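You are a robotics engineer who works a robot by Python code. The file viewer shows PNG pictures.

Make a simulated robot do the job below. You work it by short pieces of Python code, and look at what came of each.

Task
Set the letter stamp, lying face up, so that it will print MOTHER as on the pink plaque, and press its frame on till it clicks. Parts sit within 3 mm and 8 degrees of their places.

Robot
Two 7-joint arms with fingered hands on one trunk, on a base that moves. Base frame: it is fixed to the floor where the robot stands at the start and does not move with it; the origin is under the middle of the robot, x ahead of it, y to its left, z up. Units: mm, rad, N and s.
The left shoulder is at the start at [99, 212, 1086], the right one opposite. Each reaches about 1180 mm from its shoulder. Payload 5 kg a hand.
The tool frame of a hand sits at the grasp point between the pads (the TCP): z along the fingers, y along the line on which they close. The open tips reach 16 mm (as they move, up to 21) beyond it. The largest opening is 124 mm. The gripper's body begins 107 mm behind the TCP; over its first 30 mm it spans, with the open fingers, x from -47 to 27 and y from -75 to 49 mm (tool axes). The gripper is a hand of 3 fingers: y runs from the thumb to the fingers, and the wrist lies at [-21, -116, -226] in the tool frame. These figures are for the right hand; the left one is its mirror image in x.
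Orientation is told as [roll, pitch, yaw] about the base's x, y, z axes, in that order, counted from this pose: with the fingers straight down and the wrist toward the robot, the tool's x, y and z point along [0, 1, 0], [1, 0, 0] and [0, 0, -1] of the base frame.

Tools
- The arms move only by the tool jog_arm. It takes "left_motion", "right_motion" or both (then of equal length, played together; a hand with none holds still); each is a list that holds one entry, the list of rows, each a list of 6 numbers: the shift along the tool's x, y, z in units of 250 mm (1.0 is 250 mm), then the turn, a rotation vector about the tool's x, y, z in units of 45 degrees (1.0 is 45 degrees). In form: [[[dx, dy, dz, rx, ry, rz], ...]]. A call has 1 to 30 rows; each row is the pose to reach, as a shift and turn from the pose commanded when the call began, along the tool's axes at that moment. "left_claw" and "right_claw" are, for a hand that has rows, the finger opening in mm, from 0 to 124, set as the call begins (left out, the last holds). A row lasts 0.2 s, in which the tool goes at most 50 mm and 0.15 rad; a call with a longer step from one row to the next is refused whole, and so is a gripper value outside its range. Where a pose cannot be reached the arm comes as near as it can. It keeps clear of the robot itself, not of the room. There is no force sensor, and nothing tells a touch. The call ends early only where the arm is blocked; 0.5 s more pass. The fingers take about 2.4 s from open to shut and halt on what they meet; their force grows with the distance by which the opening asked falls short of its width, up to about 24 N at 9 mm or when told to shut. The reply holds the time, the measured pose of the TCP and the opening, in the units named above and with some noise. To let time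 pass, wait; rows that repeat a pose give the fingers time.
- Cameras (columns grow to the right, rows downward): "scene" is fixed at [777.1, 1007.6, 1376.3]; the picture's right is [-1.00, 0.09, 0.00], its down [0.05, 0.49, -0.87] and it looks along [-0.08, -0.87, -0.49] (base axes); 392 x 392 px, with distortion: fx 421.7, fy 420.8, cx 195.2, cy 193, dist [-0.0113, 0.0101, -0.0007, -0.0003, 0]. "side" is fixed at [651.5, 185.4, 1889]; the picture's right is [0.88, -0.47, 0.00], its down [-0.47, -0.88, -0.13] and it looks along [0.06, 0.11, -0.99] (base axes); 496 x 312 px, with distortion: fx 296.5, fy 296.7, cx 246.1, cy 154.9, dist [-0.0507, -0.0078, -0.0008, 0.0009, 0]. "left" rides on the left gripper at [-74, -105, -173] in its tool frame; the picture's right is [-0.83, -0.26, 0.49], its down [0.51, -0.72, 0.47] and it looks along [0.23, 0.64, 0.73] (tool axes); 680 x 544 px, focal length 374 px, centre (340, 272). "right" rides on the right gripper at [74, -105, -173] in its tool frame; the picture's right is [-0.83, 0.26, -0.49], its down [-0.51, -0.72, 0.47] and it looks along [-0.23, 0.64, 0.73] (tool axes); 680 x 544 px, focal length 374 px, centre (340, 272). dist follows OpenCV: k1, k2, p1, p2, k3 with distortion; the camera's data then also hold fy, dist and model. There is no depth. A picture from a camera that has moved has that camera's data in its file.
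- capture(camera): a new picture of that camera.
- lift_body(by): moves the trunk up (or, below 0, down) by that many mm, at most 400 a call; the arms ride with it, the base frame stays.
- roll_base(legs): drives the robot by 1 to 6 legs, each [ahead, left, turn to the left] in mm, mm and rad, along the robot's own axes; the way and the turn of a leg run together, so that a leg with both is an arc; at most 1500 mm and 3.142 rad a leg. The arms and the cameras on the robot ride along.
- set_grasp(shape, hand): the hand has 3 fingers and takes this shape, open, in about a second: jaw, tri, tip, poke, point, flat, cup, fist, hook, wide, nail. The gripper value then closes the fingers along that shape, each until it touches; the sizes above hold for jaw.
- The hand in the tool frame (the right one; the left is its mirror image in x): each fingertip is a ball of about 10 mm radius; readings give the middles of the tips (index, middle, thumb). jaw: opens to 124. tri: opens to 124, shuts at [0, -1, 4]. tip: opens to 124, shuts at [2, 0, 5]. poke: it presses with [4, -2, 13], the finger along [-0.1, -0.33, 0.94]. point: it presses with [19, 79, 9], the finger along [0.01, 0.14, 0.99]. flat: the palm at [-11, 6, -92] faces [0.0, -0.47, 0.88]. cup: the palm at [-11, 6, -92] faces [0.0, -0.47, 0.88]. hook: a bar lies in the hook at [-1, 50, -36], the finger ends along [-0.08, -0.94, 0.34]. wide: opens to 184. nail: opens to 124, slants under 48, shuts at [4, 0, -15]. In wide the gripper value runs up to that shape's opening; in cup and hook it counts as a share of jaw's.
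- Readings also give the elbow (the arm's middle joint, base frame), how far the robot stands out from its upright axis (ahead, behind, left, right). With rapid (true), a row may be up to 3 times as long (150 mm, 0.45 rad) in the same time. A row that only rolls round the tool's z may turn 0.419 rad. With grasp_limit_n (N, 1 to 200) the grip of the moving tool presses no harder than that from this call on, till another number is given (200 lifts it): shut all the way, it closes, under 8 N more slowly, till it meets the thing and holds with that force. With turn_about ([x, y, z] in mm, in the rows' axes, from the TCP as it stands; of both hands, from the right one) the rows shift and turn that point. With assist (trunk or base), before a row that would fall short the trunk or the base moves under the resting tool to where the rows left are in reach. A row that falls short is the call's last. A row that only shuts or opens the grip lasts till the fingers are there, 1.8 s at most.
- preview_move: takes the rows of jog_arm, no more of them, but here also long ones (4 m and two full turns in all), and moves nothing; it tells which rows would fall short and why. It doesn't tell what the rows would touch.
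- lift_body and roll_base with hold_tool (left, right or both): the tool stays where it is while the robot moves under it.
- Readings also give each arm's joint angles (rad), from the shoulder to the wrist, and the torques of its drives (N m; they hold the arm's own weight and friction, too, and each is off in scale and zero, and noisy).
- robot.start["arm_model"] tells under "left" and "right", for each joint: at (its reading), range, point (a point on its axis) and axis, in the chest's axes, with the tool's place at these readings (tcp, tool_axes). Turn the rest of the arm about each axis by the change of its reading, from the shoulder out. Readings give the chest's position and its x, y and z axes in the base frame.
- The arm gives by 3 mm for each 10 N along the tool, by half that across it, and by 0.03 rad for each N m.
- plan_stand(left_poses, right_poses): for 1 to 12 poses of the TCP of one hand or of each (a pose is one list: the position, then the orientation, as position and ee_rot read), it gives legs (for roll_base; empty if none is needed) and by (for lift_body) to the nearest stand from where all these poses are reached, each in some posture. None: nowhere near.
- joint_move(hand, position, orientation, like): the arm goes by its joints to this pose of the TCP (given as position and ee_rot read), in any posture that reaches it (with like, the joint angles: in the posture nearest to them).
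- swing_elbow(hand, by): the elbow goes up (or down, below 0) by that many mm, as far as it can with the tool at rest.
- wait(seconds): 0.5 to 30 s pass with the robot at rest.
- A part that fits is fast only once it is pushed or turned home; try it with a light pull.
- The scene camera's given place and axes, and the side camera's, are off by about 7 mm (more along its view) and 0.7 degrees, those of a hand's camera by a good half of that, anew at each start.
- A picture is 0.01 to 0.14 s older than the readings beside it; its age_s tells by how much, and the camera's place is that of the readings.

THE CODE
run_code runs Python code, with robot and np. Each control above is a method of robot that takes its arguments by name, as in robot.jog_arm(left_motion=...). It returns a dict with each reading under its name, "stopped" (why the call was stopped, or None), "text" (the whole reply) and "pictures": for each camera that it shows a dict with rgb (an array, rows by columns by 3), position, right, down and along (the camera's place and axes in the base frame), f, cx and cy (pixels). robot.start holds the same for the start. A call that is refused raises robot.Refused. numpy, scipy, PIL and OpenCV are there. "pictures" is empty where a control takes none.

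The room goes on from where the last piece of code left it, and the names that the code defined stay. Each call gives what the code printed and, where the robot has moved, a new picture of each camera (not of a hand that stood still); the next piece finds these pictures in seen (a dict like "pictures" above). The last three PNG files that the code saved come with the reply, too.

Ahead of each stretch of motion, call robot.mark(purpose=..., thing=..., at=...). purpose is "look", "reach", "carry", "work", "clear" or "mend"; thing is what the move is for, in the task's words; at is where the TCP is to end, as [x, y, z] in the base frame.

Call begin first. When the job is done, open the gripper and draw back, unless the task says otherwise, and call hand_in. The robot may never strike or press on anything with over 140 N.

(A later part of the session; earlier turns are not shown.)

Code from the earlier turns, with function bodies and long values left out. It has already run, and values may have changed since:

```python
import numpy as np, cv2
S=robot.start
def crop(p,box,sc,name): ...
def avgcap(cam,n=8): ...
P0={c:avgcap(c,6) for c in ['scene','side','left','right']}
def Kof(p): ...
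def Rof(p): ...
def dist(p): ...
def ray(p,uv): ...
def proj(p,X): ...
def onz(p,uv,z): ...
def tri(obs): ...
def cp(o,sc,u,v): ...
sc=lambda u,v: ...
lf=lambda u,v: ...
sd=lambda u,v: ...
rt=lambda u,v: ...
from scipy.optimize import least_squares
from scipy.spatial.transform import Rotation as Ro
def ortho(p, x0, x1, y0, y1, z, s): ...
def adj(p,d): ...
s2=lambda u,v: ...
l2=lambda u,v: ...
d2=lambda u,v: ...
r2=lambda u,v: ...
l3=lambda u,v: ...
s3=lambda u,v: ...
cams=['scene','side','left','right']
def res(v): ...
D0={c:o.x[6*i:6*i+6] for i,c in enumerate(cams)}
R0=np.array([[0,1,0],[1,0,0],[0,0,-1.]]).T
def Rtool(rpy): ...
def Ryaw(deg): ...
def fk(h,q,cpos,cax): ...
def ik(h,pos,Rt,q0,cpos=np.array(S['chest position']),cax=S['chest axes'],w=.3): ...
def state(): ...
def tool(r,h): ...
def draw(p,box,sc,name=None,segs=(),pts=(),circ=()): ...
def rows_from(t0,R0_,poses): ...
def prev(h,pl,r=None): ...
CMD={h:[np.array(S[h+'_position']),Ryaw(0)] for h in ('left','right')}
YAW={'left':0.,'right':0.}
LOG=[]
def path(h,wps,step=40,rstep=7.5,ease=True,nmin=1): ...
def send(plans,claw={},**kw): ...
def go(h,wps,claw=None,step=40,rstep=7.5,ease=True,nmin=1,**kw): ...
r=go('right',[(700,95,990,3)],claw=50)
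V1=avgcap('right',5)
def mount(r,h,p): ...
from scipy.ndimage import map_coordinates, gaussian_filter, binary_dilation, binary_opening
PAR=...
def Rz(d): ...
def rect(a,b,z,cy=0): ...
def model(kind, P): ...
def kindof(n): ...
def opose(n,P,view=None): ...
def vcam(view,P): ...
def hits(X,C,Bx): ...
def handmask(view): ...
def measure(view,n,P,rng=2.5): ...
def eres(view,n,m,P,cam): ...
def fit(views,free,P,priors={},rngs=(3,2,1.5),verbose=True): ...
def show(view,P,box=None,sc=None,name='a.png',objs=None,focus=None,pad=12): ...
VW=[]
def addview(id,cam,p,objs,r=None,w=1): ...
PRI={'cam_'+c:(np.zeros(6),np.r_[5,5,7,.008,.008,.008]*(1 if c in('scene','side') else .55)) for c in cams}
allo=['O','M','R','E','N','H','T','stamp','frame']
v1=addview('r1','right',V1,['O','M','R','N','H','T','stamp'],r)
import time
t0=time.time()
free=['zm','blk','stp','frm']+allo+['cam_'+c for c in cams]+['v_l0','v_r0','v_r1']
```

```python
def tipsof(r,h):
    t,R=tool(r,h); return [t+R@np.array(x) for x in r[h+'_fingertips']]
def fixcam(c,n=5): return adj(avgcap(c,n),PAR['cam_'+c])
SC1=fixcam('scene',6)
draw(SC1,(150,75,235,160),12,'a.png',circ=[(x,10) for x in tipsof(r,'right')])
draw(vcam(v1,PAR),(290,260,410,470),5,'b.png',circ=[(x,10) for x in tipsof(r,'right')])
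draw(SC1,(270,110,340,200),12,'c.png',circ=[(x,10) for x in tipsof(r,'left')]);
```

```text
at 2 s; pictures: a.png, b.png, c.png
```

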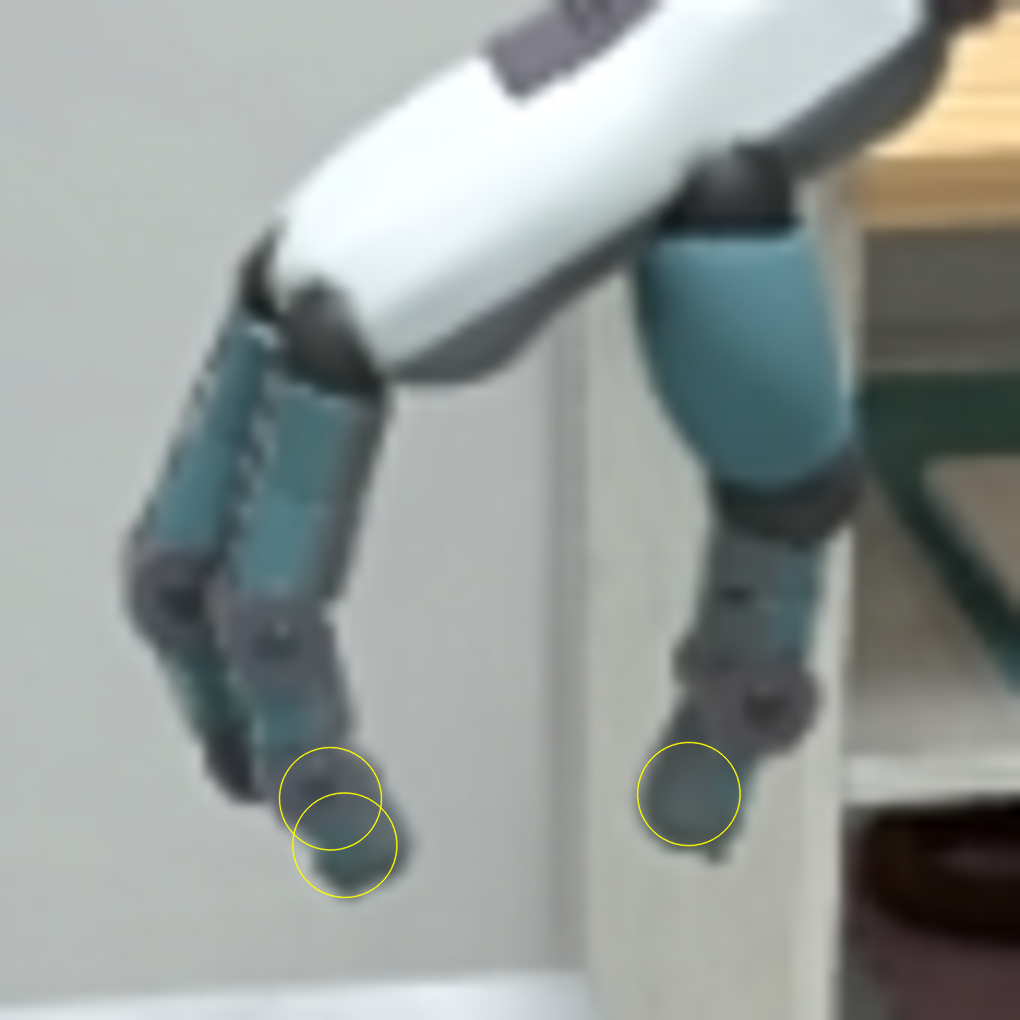

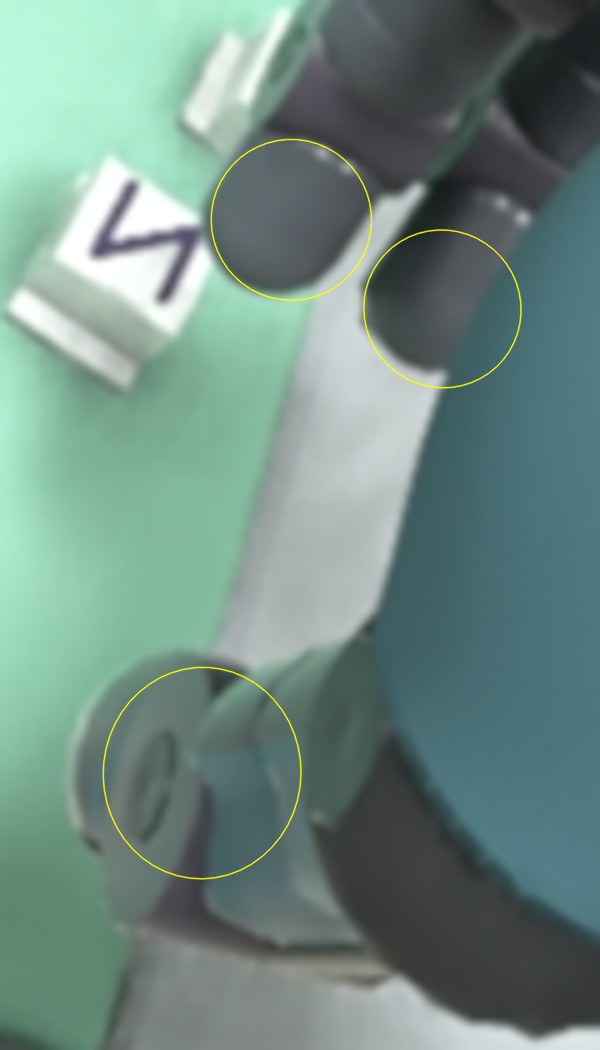

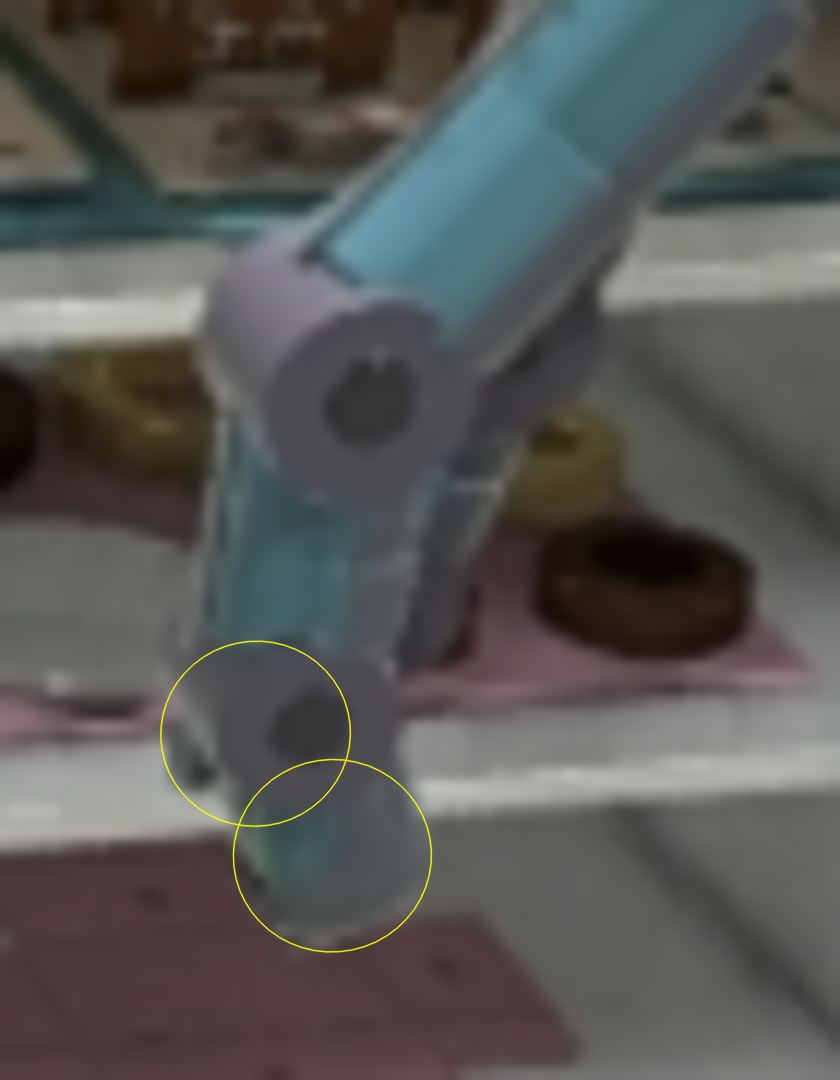

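```python
def tcp_for(h,c,yaw,z,off=3.5):
    s=1 if h=='right' else -1
    p=np.r_[c[:2],z]+Rz(yaw)@np.array([.7,s*off,0]); return np.r_[p,yaw]
def err(r,h): return np.r_[np.array(r[h+'_position'])-CMD[h][0],(np.degrees(r[h+'_ee_rot'][2])-YAW[h]+180)%360-180]
g=tcp_for('right',PAR['O'],3.2,922)
robot.mark(purpose='reach',thing='letter O',at=[round(x) for x in g[:2]]+[895])
e=err(r,'right')
r=go('right',[g-e*.5+[2,-6,25,0],g-e*.5],step=30)
print(err(r,'right'))
v2=addview('r2','right',avgcap('right',5),['O','M','stamp','H'],r)
show(v2,PAR,(0,0,440,480),2,'a.png'); show(v2,PAR,name='b.png',focus=['O'],pad=40)
draw(fixcam('scene',6),(155,135,235,205),12,'c.png',circ=[(x,10) for x in tipsof(r,'right')]);
```

```text
right cmd [687.85 132.81 921.65   3.24] got [685.9, 135.4, 921.2] [-0.11 -0.06  2.98] w 49.3 rows 4 t 3.1 stopped None
[-1.95  2.59 -0.45 -0.26]
at 3 s; pictures: scene, right, side, a.png, b.png, c.png
```

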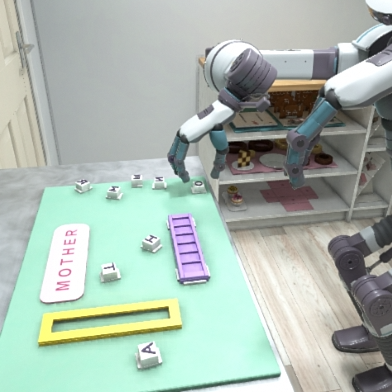

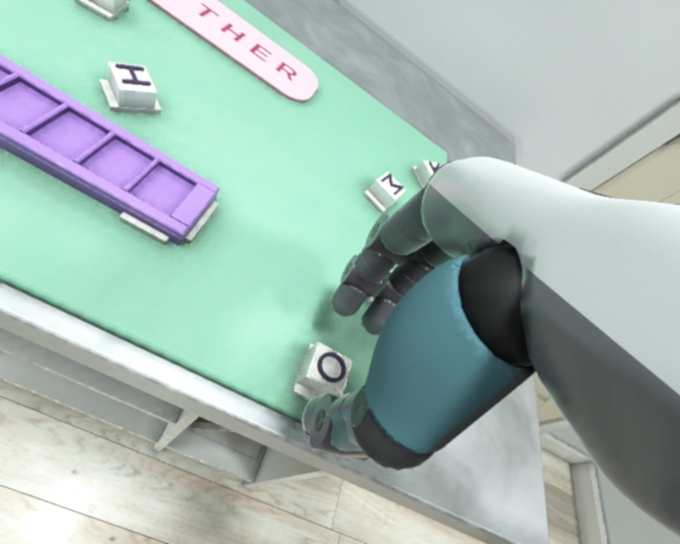

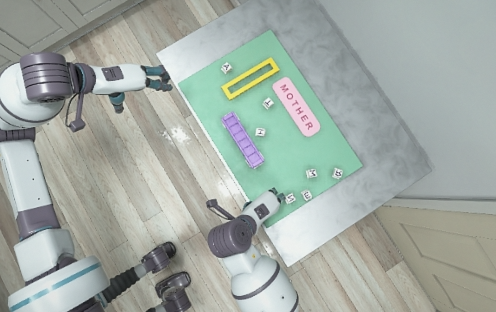

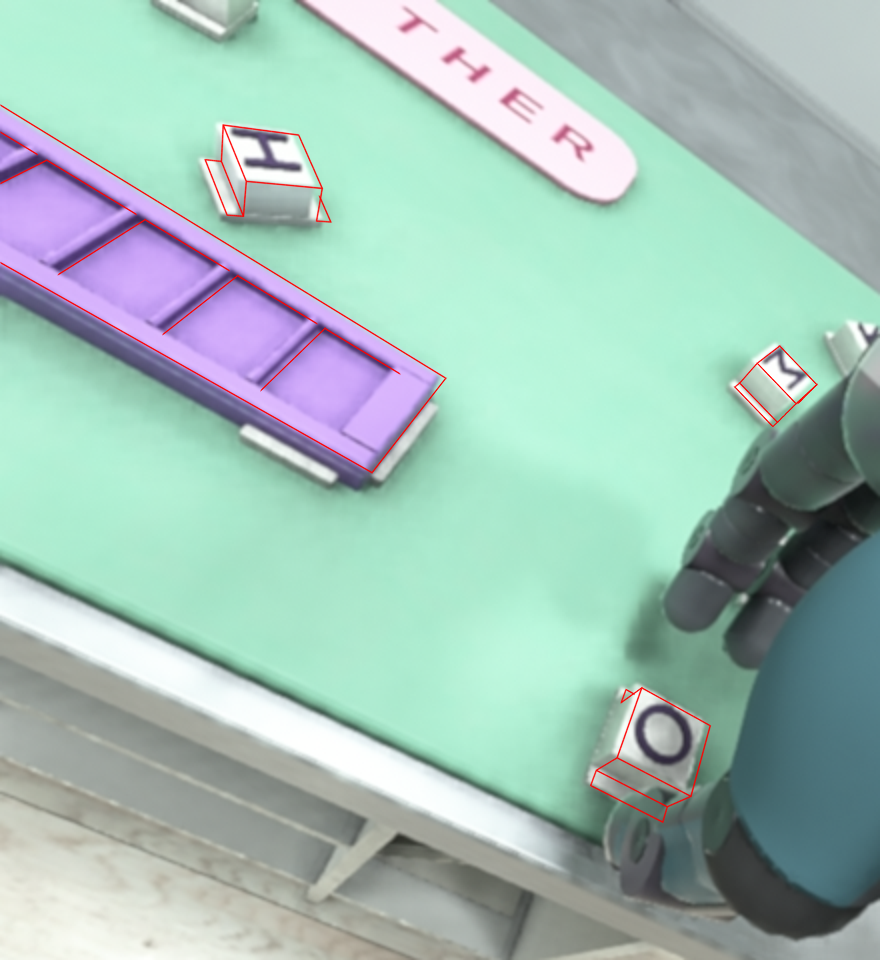

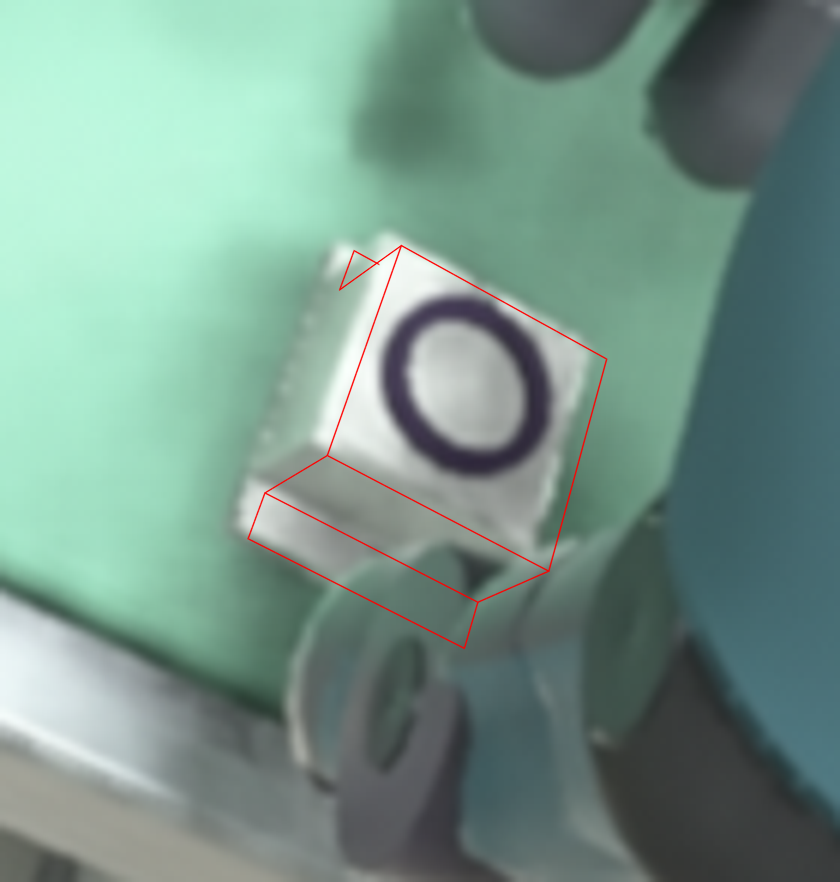

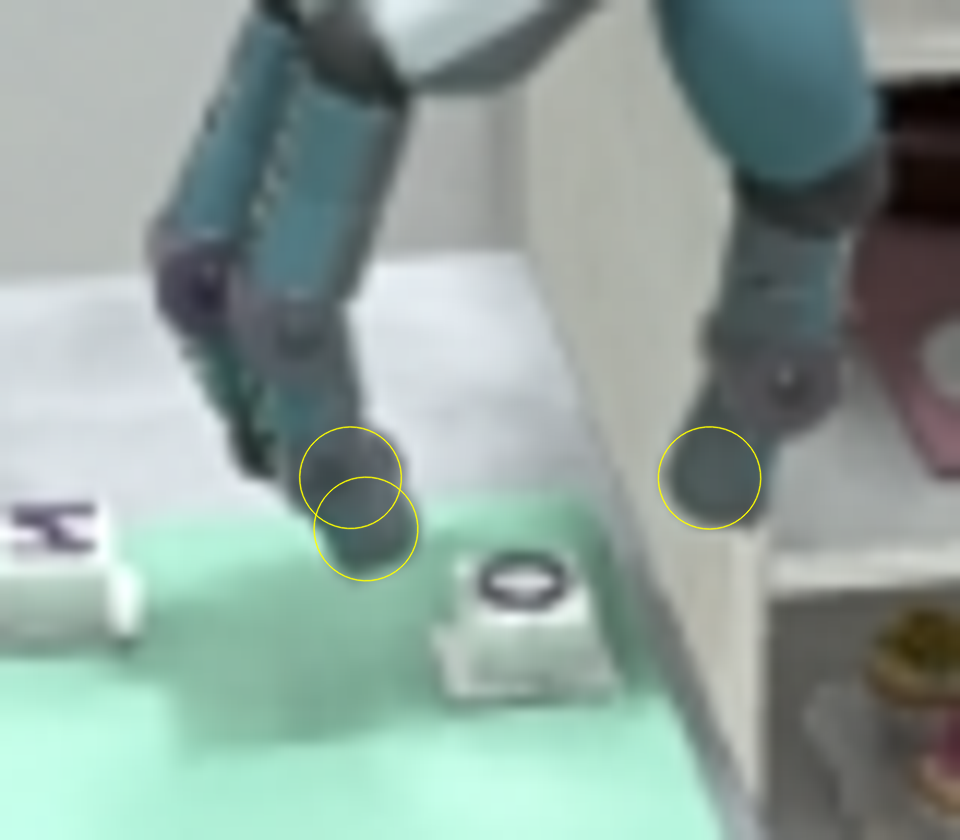

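```python
print(mount(r,'right',v2['p']))
PAR['v_r2']=np.r_[0,0,0,0,0,0.]
Pt=dict(PAR); fit([v2],['v_r2'],Pt,{'v_r2':(np.zeros(6),np.r_[3,3,3,.005,.005,.005])},rngs=(5,3,2),verbose=2)
PAR['v_r2']=Pt['v_r2']
fit(VW,free+['v_r2'],PAR,PRI,rngs=(1.5,1.5),verbose=2)
show(v2,PAR,(0,0,440,480),2,'a.png'); show(v2,PAR,name='b.png',focus=['O'],pad=40)
draw(fixcam('scene',6),(155,135,235,205),12,'c.png',circ=[(x,10) for x in tipsof(r,'right')]);
```

```text
(array([  73.18, -104.15, -172.75]), array([ 0.06, -0.08, -0.07]))
v_r2 [ 1.39  1.96 -0.25  0.12  0.11  0.28] +- [0.38 0.57 0.3  0.11 0.08 0.04]
r2 {'O': (60, 0.16), 'M': (52, 0.23), 'stamp': (157, 0.13), 'H': (74, 0.14)}
zm [873.23] +- [2.44]
blk [24.44 26.38 17.91 34.64  3.05] +- [0.14 0.14 0.34 0.21 0.3 ]
stp [ 50.03 202.97  12.08  34.75  29.96   2.66   4.09] +- [0.27 0.65 0.55 0.36 0.11 0.35 0.29]
frm [ 57.22 211.26   8.34  25.7  177.53] +- [0.43 1.15 0.99 0.43 1.48]
O [688.04 130.09   2.86] +- [2.14 1.93 0.5 ]
M [888.36 137.74 -16.02] +- [2.33 2.08 0.79]
R [ 965.83   96.01 -137.46] +- [2.47 2.18 1.32]
E [836.06  81.91 -91.24] +- [2.28 2.05 1.16]
N [781.57  99.67  -2.38] +- [2.22 2.   0.72]
H [802.82 345.12 -38.46] +- [2.21 1.96 0.49]
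T [877.27 424.4   13.56] +- [2.33 2.07 1.01]
stamp [735.57 352.43   3.67] +- [2.16 1.9  0.15]
frame [864.84 533.65  93.69] +- [2.4  2.13 0.2 ]
cam_scene [-1.72  4.18 -1.19 -0.39  0.07  0.23] +- [3.42 3.25 3.89 0.19 0.22 0.22]
cam_side [ 2.56 -0.6   1.03  0.08  0.39  0.2 ] +- [4.3  4.28 4.54 0.25 0.25 0.28]
cam_left [ 0.17  0.21 -6.94  0.09 -0.01  0.01] +- [2.03 1.92 2.44 0.15 0.15 0.12]
cam_right [-0.24 -0.52  3.6   0.05 -0.26 -0.02] +- [1.88 1.92 2.44 0.14 0.11 0.09]
v_l0 [ 0.    0.   -0.02  0.   -0.    0.  ] +- [0.2  0.2  0.2  0.05 0.05 0.05]
v_r0 [ 0.04  0.07  0.02 -0.02  0.02 -0.02] +- [0.2  0.19 0.2  0.04 0.04 0.04]
v_r1 [-0.32 -0.26  0.07  0.06 -0.1  -0.04] +- [0.18 0.18 0.18 0.04 0.04 0.04]
v_r2 [ 0.28  0.19 -0.07 -0.04  0.07  0.05] +- [0.18 0.18 0.18 0.04 0.04 0.04]
sc0 {'O': (14, 0.36), 'M': (17, 0.36), 'R': (17, 0.28), 'E': (12, 0.51), 'N': (14, 0.43), 'H': (25, 0.23), 'T': (27, 0.56), 'stamp': (104, 0.18), 'frame': (145, 0.12)}
sd0 {'O': (14, 0.47), 'M': (14, 0.35), 'R': (14, 0.37), 'E': (14, 0.19), 'N': (14, 0.23), 'H': (14, 0.45), 'T': (14, 0.3), 'stamp': (65, 0.24), 'frame': (84, 0.1)}
l0 {'M': (41, 0.19), 'R': (38, 0.15), 'H': (34, 0.18), 'T': (31, 0.31), 'stamp': (168, 0.09), 'frame': (142, 0.05)}
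r0 {'M': (51, 0.14), 'R': (41, 0.17), 'E': (54, 0.21), 'N': (64, 0.11)}
r1 {'O': (81, 0.18), 'M': (49, 0.24), 'R': (36, 0.22), 'N': (52, 0.2), 'H': (78, 0.22), 'T': (68, 0.24), 'stamp': (118, 0.11)}
r2 {'O': (54, 0.25), 'M': (52, 0.25), 'stamp': (157, 0.1), 'H': (82, 0.15)}
at 3 s; pictures: a.png, b.png, c.png
```

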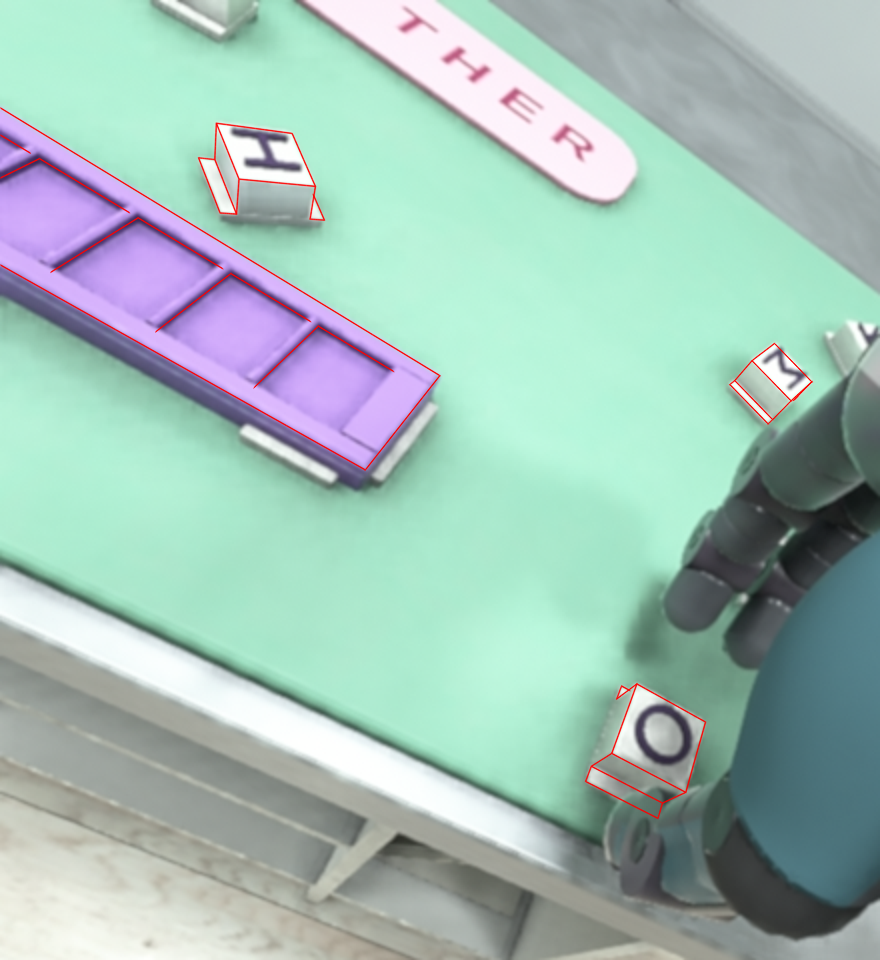

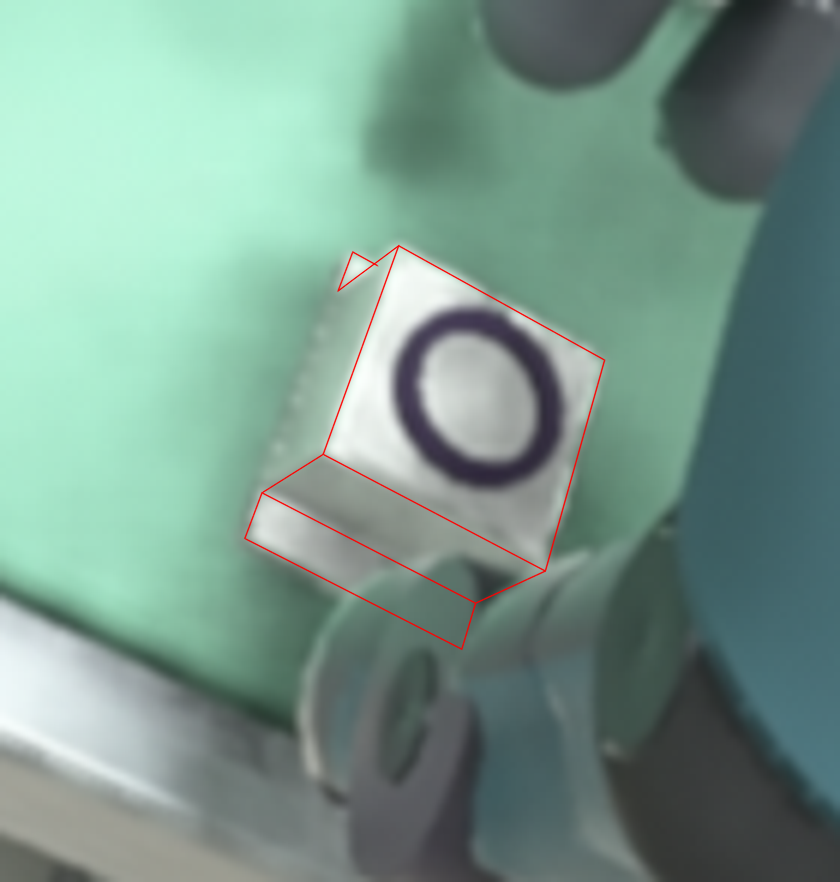

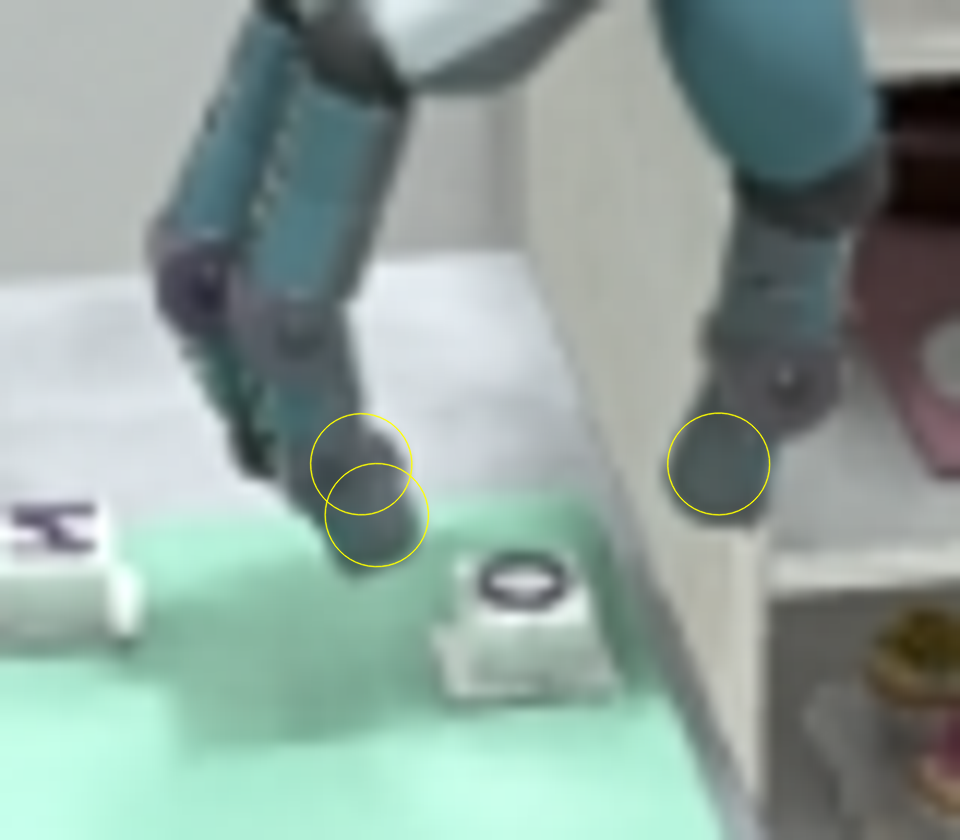

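```python
OFF={'right':np.array([-2.,2.7,-.2,-.15]),'left':np.zeros(4)}
g=tcp_for('right',[687.2,130.5],3.0,893.6)
r=go('right',[g-OFF['right']],step=15,nmin=2,ease=False)
print(g,err(r,'right'))
def grip(h,w,n=1,**kw):
    r=send({h:np.array([np.r_[CMD[h][0],YAW[h]]]*n)},{h:w},**kw); print(r[h+'_fingertips']); return r
v3=addview('r3','right',avgcap('right',4),['O','M','stamp','H'],r)
r=grip('right',0,grasp_limit_n=10)
print(err(r,'right'))
v4=addview('r4','right',avgcap('right',4),['M','stamp','H'],r)
show(v3,PAR,name='a.png',focus=['O'],pad=40); show(v4,PAR,name='b.png',objs=['O'],pad=40)
draw(fixcam('scene',6),(165,150,225,205),16,'c.png',circ=[(x,10) for x in tipsof(r,'right')]);
```

```text
right cmd [689.72 131.33 893.8    3.15] got [688.7, 131.3, 893.2] [-0.11 -0.06  2.98] w 49.3 rows 2 t 4.0 stopped None
[687.72 134.03 893.6    3.  ] [-1.02 -0.03 -0.6  -0.17]
right cmd [689.72 131.33 893.8    3.15] got [688.8, 131.1, 893.1] [-0.11 -0.06  2.98] w 19.3 rows 1 t 6.1 stopped None
[[8.9, 17.9, 4.7], [-16.1, 17.9, 4.7], [0.3, -22.0, 3.0]]
[-0.92 -0.23 -0.7  -0.17]
at 6 s; pictures: scene, right, side, a.png, b.png, c.png
```

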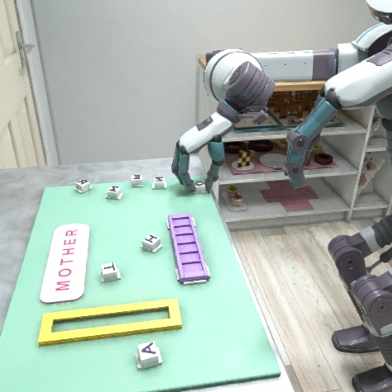

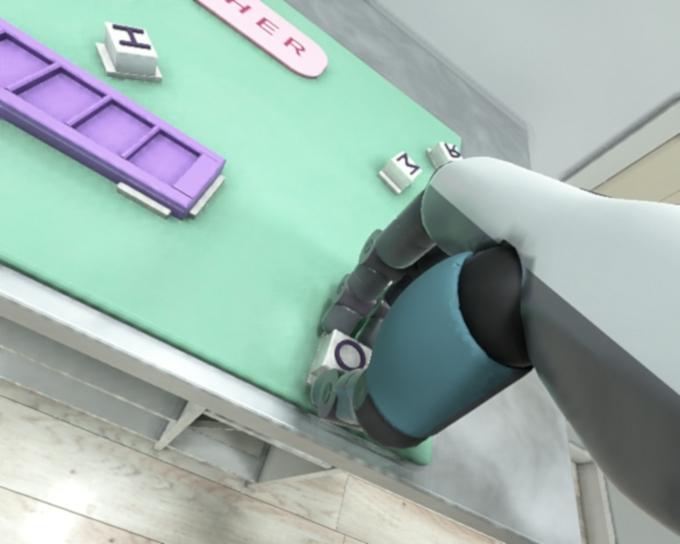

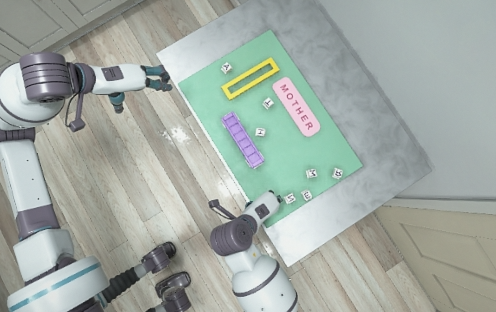

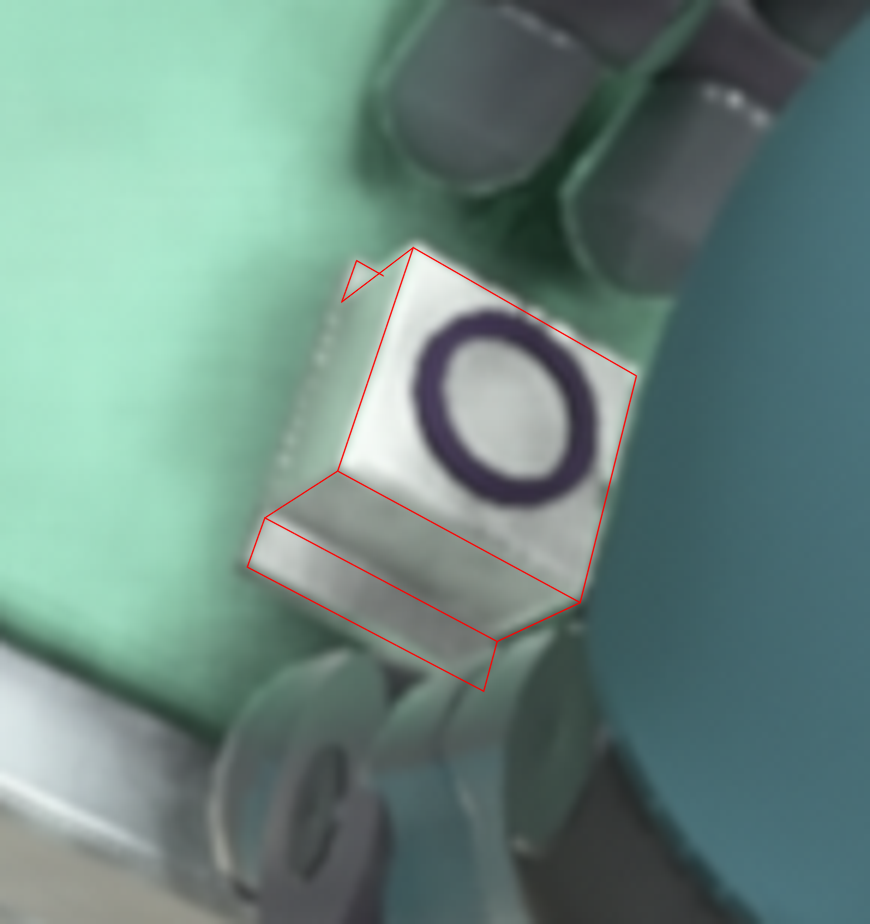

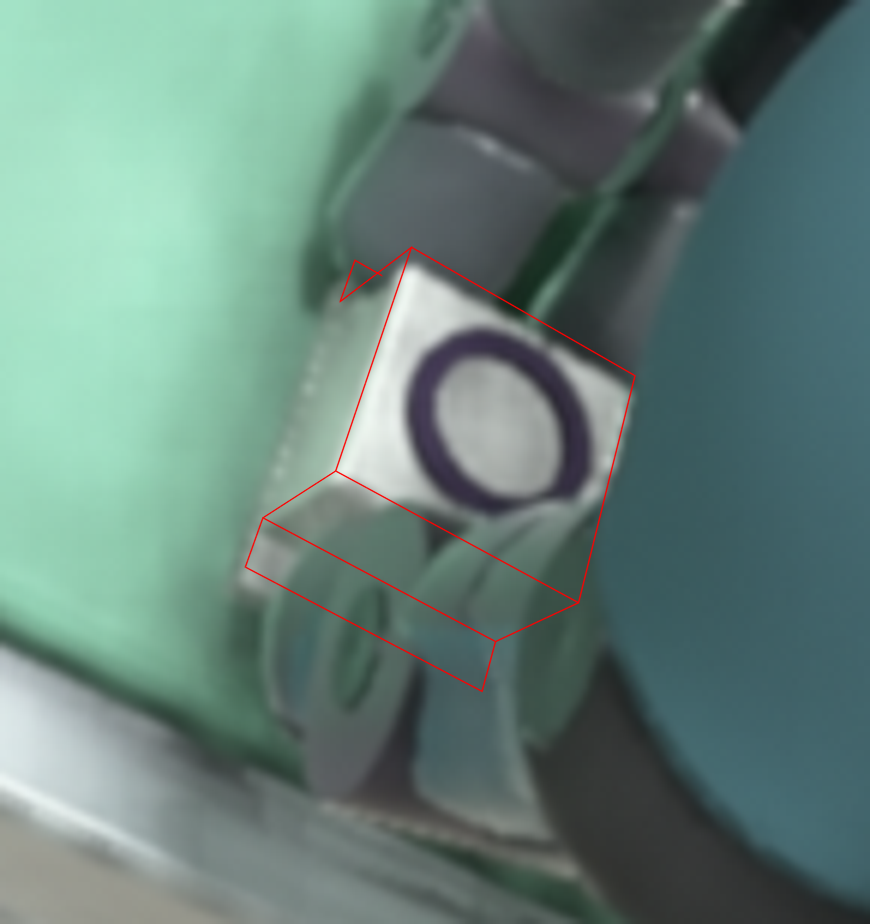

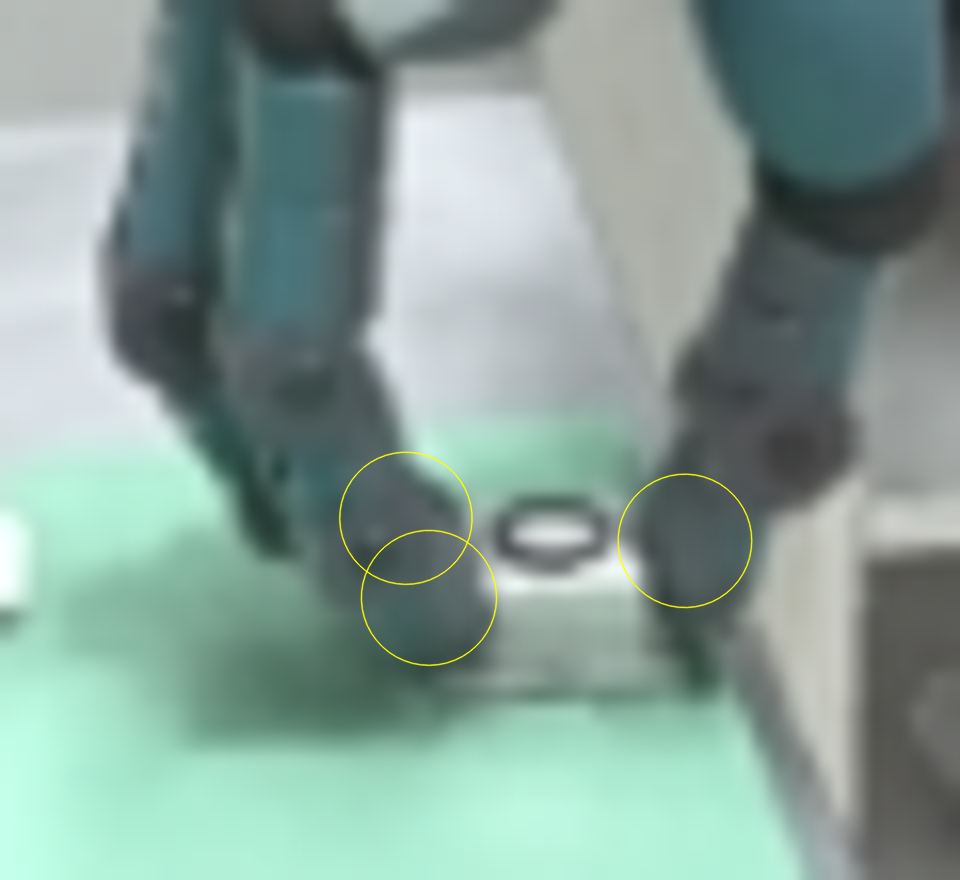

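```python
PRI['zm']=(np.array([874.8]),np.array([.7]))
for k in PRI:
    if k.startswith('v_'): PRI[k]=(np.zeros(6),np.r_[.3,.3,.3,.001,.001,.001])
def addview(id,cam,p,objs,r=None,w=1):
    v=dict(id=id,cam=cam,p=p,objs=objs,w=w)
    if cam in('left','right'):
        PAR['v_'+id]=np.zeros(6); PRI['v_'+id]=(np.zeros(6),np.r_[.3,.3,.3,.001,.001,.001])
        if r is not None: v['tool']=tool(r,cam); v['read']=tool(r,cam)
    VW.append(v); return v
from scipy.sparse import lil_matrix
def fit(views,free,P,priors={},rngs=(3,2,1.5),verbose=True):
    for rng in rngs:
        M=[[(n,m) for n in v['objs'] for m in [measure(v,n,P,rng)] if len(m)] for v in views]
        sz=np.cumsum([0]+[len(P[k]) for k in free]); x0=np.concatenate([P[k] for k in free])
        def un(x):
            Q=dict(P); Q.update({k:x[sz[i]:sz[i+1]] for i,k in enumerate(free)}); return Q
        x=x0.copy(); h=np.concatenate([np.r_[1e-3,1e-3,1e-3,1e-6,1e-6,1e-6] if k[:2] in('ca','v_') else np.full(len(P[k]),1e-3) for k in free])
        pm=np.concatenate([priors[k][0] if k in priors else P[k] for k in free]); ps=np.concatenate([priors[k][1] if k in priors else np.full(len(P[k]),20.) for k in free])
        for it in range(2):
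            Q=un(x); Js=[];Es=[];Ws=[]
            for v,ms in zip(views,M):
                cam=vcam(v,Q); cc={}
                for n,m in ms:
                    e=eres(v,n,m,Q,cam); J=np.zeros((len(e),len(x)))
                    for i,k in enumerate(free):
                        isc=k in('cam_'+v['cam'],'v_'+v['id'])
                        if isc or k in(n,'zm',kindof(n)) or (k=='stp' and n.endswith('_in')):
                            for j in range(sz[i],sz[i+1]):
                                x2=x.copy(); x2[j]+=h[j]; Q2=un(x2)
                                if isc and j not in cc: cc[j]=vcam(v,Q2)
                                J[:,j]=(eres(v,n,m,Q2,cc[j] if isc else cam)-e)/h[j]
                    Js.append(J);Es.append(e);Ws.append(np.full(len(e),v.get('w',1)**2))
            J=np.vstack(Js);e=np.concatenate(Es);W=np.concatenate(Ws); dx=np.zeros(len(x))
            for k in range(12):
                s=max(.5,rng/2 if k<4 and it==0 else .5); w=W/(1+((e+J@dx)/s)**2)
                Hh=J.T@(J*w[:,None])+np.diag(ps**-2.); dx=-np.linalg.solve(Hh,J.T@(w*e)+(x-pm)/ps**2)
            x=x+dx
        P.update(un(x))
    sd=np.sqrt(np.diag(np.linalg.inv(Hh)))
    if verbose:
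        for i,k in enumerate(free):
            if k.startswith('v_') and verbose<2: continue
            s=np.r_[1,1,1,57.3,57.3,57.3] if k[:2] in('ca','v_') else 1
            print(k,P[k]*s,'+-',sd[sz[i]:sz[i+1]]*s)
        for v,ms in list(zip(views,M))[-3:]: print(v['id'],{n:(len(m),round(float(np.median(np.abs(eres(v,n,m,P,vcam(v,P))))),2)) for n,m in ms})
def gfit(rngs=(2,1.5),verbose=1):
    objs=sorted({n for v in VW for n in v['objs']})
    fit(VW,['zm','blk','stp','frm']+objs+['cam_'+c for c in cams]+['v_'+v['id'] for v in VW if 'v_'+v['id'] in PAR],PAR,PRI,rngs,verbose)
PAR['O2']=PAR['O']+[-1.5,0,0]; v4['objs'].append('O2')
t0=time.time(); gfit(verbose=2); print(time.time()-t0)
print(mount(LOG[-2],'right',v3['p']),mount(r,'right',v4['p']))
show(v4,PAR,name='b.png',objs=['O2'],pad=20)
def pocket(i,P=PAR):
    s=P['stamp']; return np.r_[(np.r_[s[:2],0]+Rz(s[2])@np.array([0,(i-2.5)*P['stp'][4],0]))[:2],s[2]]
print([pocket(i) for i in range(6)])
```

```text
zm [874.72] +- [0.67]
blk [24.29 26.32 17.89 34.53  3.03] +- [0.11 0.12 0.31 0.17 0.29]
stp [ 50.06 202.71  11.99  34.6   29.93   2.63   4.13] +- [0.23 0.58 0.47 0.33 0.1  0.33 0.28]
frm [ 57.14 210.91   8.23  25.66 177.25] +- [0.43 1.1  0.93 0.43 1.42]
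E [834.91  82.54 -91.24] +- [2.17 2.02 1.1 ]
H [801.79 345.33 -38.51] +- [2.06 1.94 0.33]
M [887.09 138.37 -15.63] +- [2.19 2.05 0.59]
N [780.52 100.31  -2.37] +- [2.11 1.98 0.69]
O [687.29 130.58   3.06] +- [2.05 1.91 0.4 ]
O2 [685.51 130.5    2.5 ] +- [2.1  1.93 1.25]
R [ 964.36   96.65 -137.65] +- [2.31 2.15 1.26]
T [876.07 424.51  13.55] +- [2.15 2.04 0.97]
frame [863.83 533.58  93.68] +- [2.25 2.09 0.2 ]
stamp [734.74 352.66   3.67] +- [2.04 1.88 0.14]
cam_scene [-1.43  3.61 -0.49 -0.36  0.11  0.23] +- [3.35 2.91 3.76 0.18 0.21 0.22]
cam_side [ 2.32 -0.6   1.16  0.08  0.36  0.21] +- [4.29 4.27 4.36 0.25 0.25 0.27]
cam_left [-0.22  0.09 -7.73  0.08 -0.    0.02] +- [1.92 1.85 1.99 0.14 0.15 0.12]
cam_right [ 0.06 -0.57  2.66  0.05 -0.34  0.02] +- [1.68 1.76 1.53 0.12 0.1  0.09]
v_l0 [-0.    0.   -0.05  0.   -0.    0.  ] +- [0.3  0.3  0.3  0.06 0.06 0.06]
v_r0 [-0.02  0.09 -0.01 -0.02 -0.01 -0.02] +- [0.29 0.28 0.29 0.05 0.05 0.05]
v_r1 [-0.42 -0.42  0.09  0.07 -0.09 -0.07] +- [0.23 0.24 0.23 0.04 0.04 0.04]
v_r2 [ 0.37  0.19 -0.28 -0.01  0.06  0.05] +- [0.22 0.23 0.21 0.04 0.04 0.04]
v_r3 [-0.01  0.21  0.35 -0.06  0.02  0.02] +- [0.22 0.22 0.22 0.04 0.04 0.04]
v_r4 [ 0.07 -0.06 -0.13  0.01 -0.    0.03] +- [0.24 0.23 0.24 0.04 0.04 0.04]
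r2 {'O': (55, 0.21), 'M': (52, 0.25), 'stamp': (157, 0.07), 'H': (82, 0.16)}
r3 {'O': (47, 0.2), 'M': (53, 0.19), 'stamp': (134, 0.1), 'H': (82, 0.12)}
r4 {'M': (52, 0.21), 'stamp': (135, 0.08), 'H': (81, 0.15), 'O2': (19, 0.09)}
6.347165107727051
(array([  74.56, -105.78, -173.36]), array([-0.04, -0.05, -0.05])) (array([  74.56, -105.68, -173.36]), array([-0.03, -0.05, -0.05]))
[array([739.54, 277.99,   3.67]), array([737.62, 307.86,   3.67]), array([735.7 , 337.73,   3.67]), array([733.78, 367.6 ,   3.67]), array([731.86, 397.47,   3.67]), array([729.95, 427.34,   3.67])]
at 6 s; pictures: b.png
```

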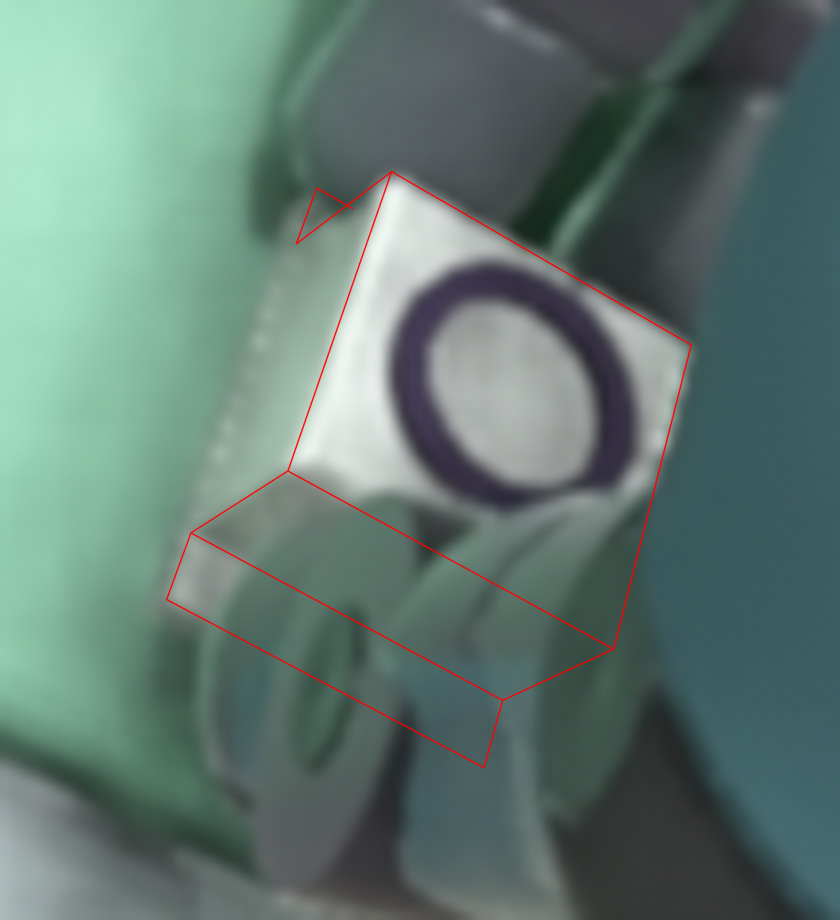

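```python
MNT={'right':(np.array([73.7,-105.1,-173.2]),Rof(P0['right'])@R0),'left':(np.array([-73.2,-102.2,-170.5]),Rof(P0['left'])@Rtool([.001,-.0005,0]))}
def ctool(h,p):
    m,Rm=MNT[h]; R=Rof(p).T@Rm; return p['position']-R@m,R
def vtool(v):
    p=adj(v['p'],PAR['v_'+v['id']]); return ctool(v['cam'],p)
def pose4(t,R): return np.r_[t,np.degrees(Ro.from_matrix(R@R0.T).as_euler('xyz')[2])]
def tilt(R): return np.degrees(Ro.from_matrix(R@R0.T).as_euler('xyz')[:2])
def wrap(a): return (a+180)%360-180
def inhand(v,n):
    t,R=vtool(v); U=R@R0.T; to,Ro_=opose(n,PAR,v); Rr=U.T@Ro_
    e=Ro.from_matrix(Rr).as_euler('xyz',degrees=True); return np.r_[U.T@(to-t),e]
def cerr(v):
    h=v['cam']; p=pose4(*vtool(v)); e=p-np.r_[CMD[h][0],YAW[h]]; e[3]=wrap(e[3]); return e
def tcp_place(ih,tg,zb,near):
    yaw=near+wrap(tg[2]-ih[5]-near); return np.r_[np.r_[tg[:2],zb]-Rz(yaw)@ih[:3],yaw]
ih=inhand(v4,'O2'); print(ih,cerr(v4),tilt(vtool(v4)[1]))
zm=PAR['zm'][0]; zrim=zm+PAR['stp'][2]
g=tcp_place(ih,pocket(1),zrim+7,4); print(g)
robot.mark(purpose='carry',thing='letter O',at=[round(g[0]),round(g[1]),round(g[2]-11)])
c=np.r_[CMD['right'][0],YAW['right']]
Q=np.vstack([path('right',[c+[0,0,14,0],c+[8,25,38,0],g+[-5,-20,16,0],g+[0,-2,4,0]],step=35),g])
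r=send({'right':Q})
def look(id,h,objs,r,n=4):
    v=addview(id,h,avgcap(h,n),objs,r); v['tool']=vtool(v); print('cerr',cerr(v),'tilt',tilt(v['tool'][1])); return v
PAR['O_h']=ih.copy(); PRI['O_h']=(ih.copy(),np.r_[2,2,.3,.5,.5,2])
v5=look('r5','right',['O_h','stamp'],r)
show(v5,PAR,name='a.png',focus=['O_h'],pad=70)
```

```text
[ -2.93  -1.21 -18.8    0.14   0.1   -0.52] [-1.38  0.58 -0.27 -0.14] [-0.15 -0.1 ]
[740.45 309.28 912.51   4.19]
right cmd [740.45 309.28 912.51   4.19] got [740.3, 311.0, 913.5] [ 0.06 -0.06  4.01] w 18.8 rows 9 t 8.4 stopped None
cerr [ 0.74  0.78  1.72 -0.25] tilt [ 0.08 -0.13]
at 8 s; pictures: scene, right, side, a.png
```

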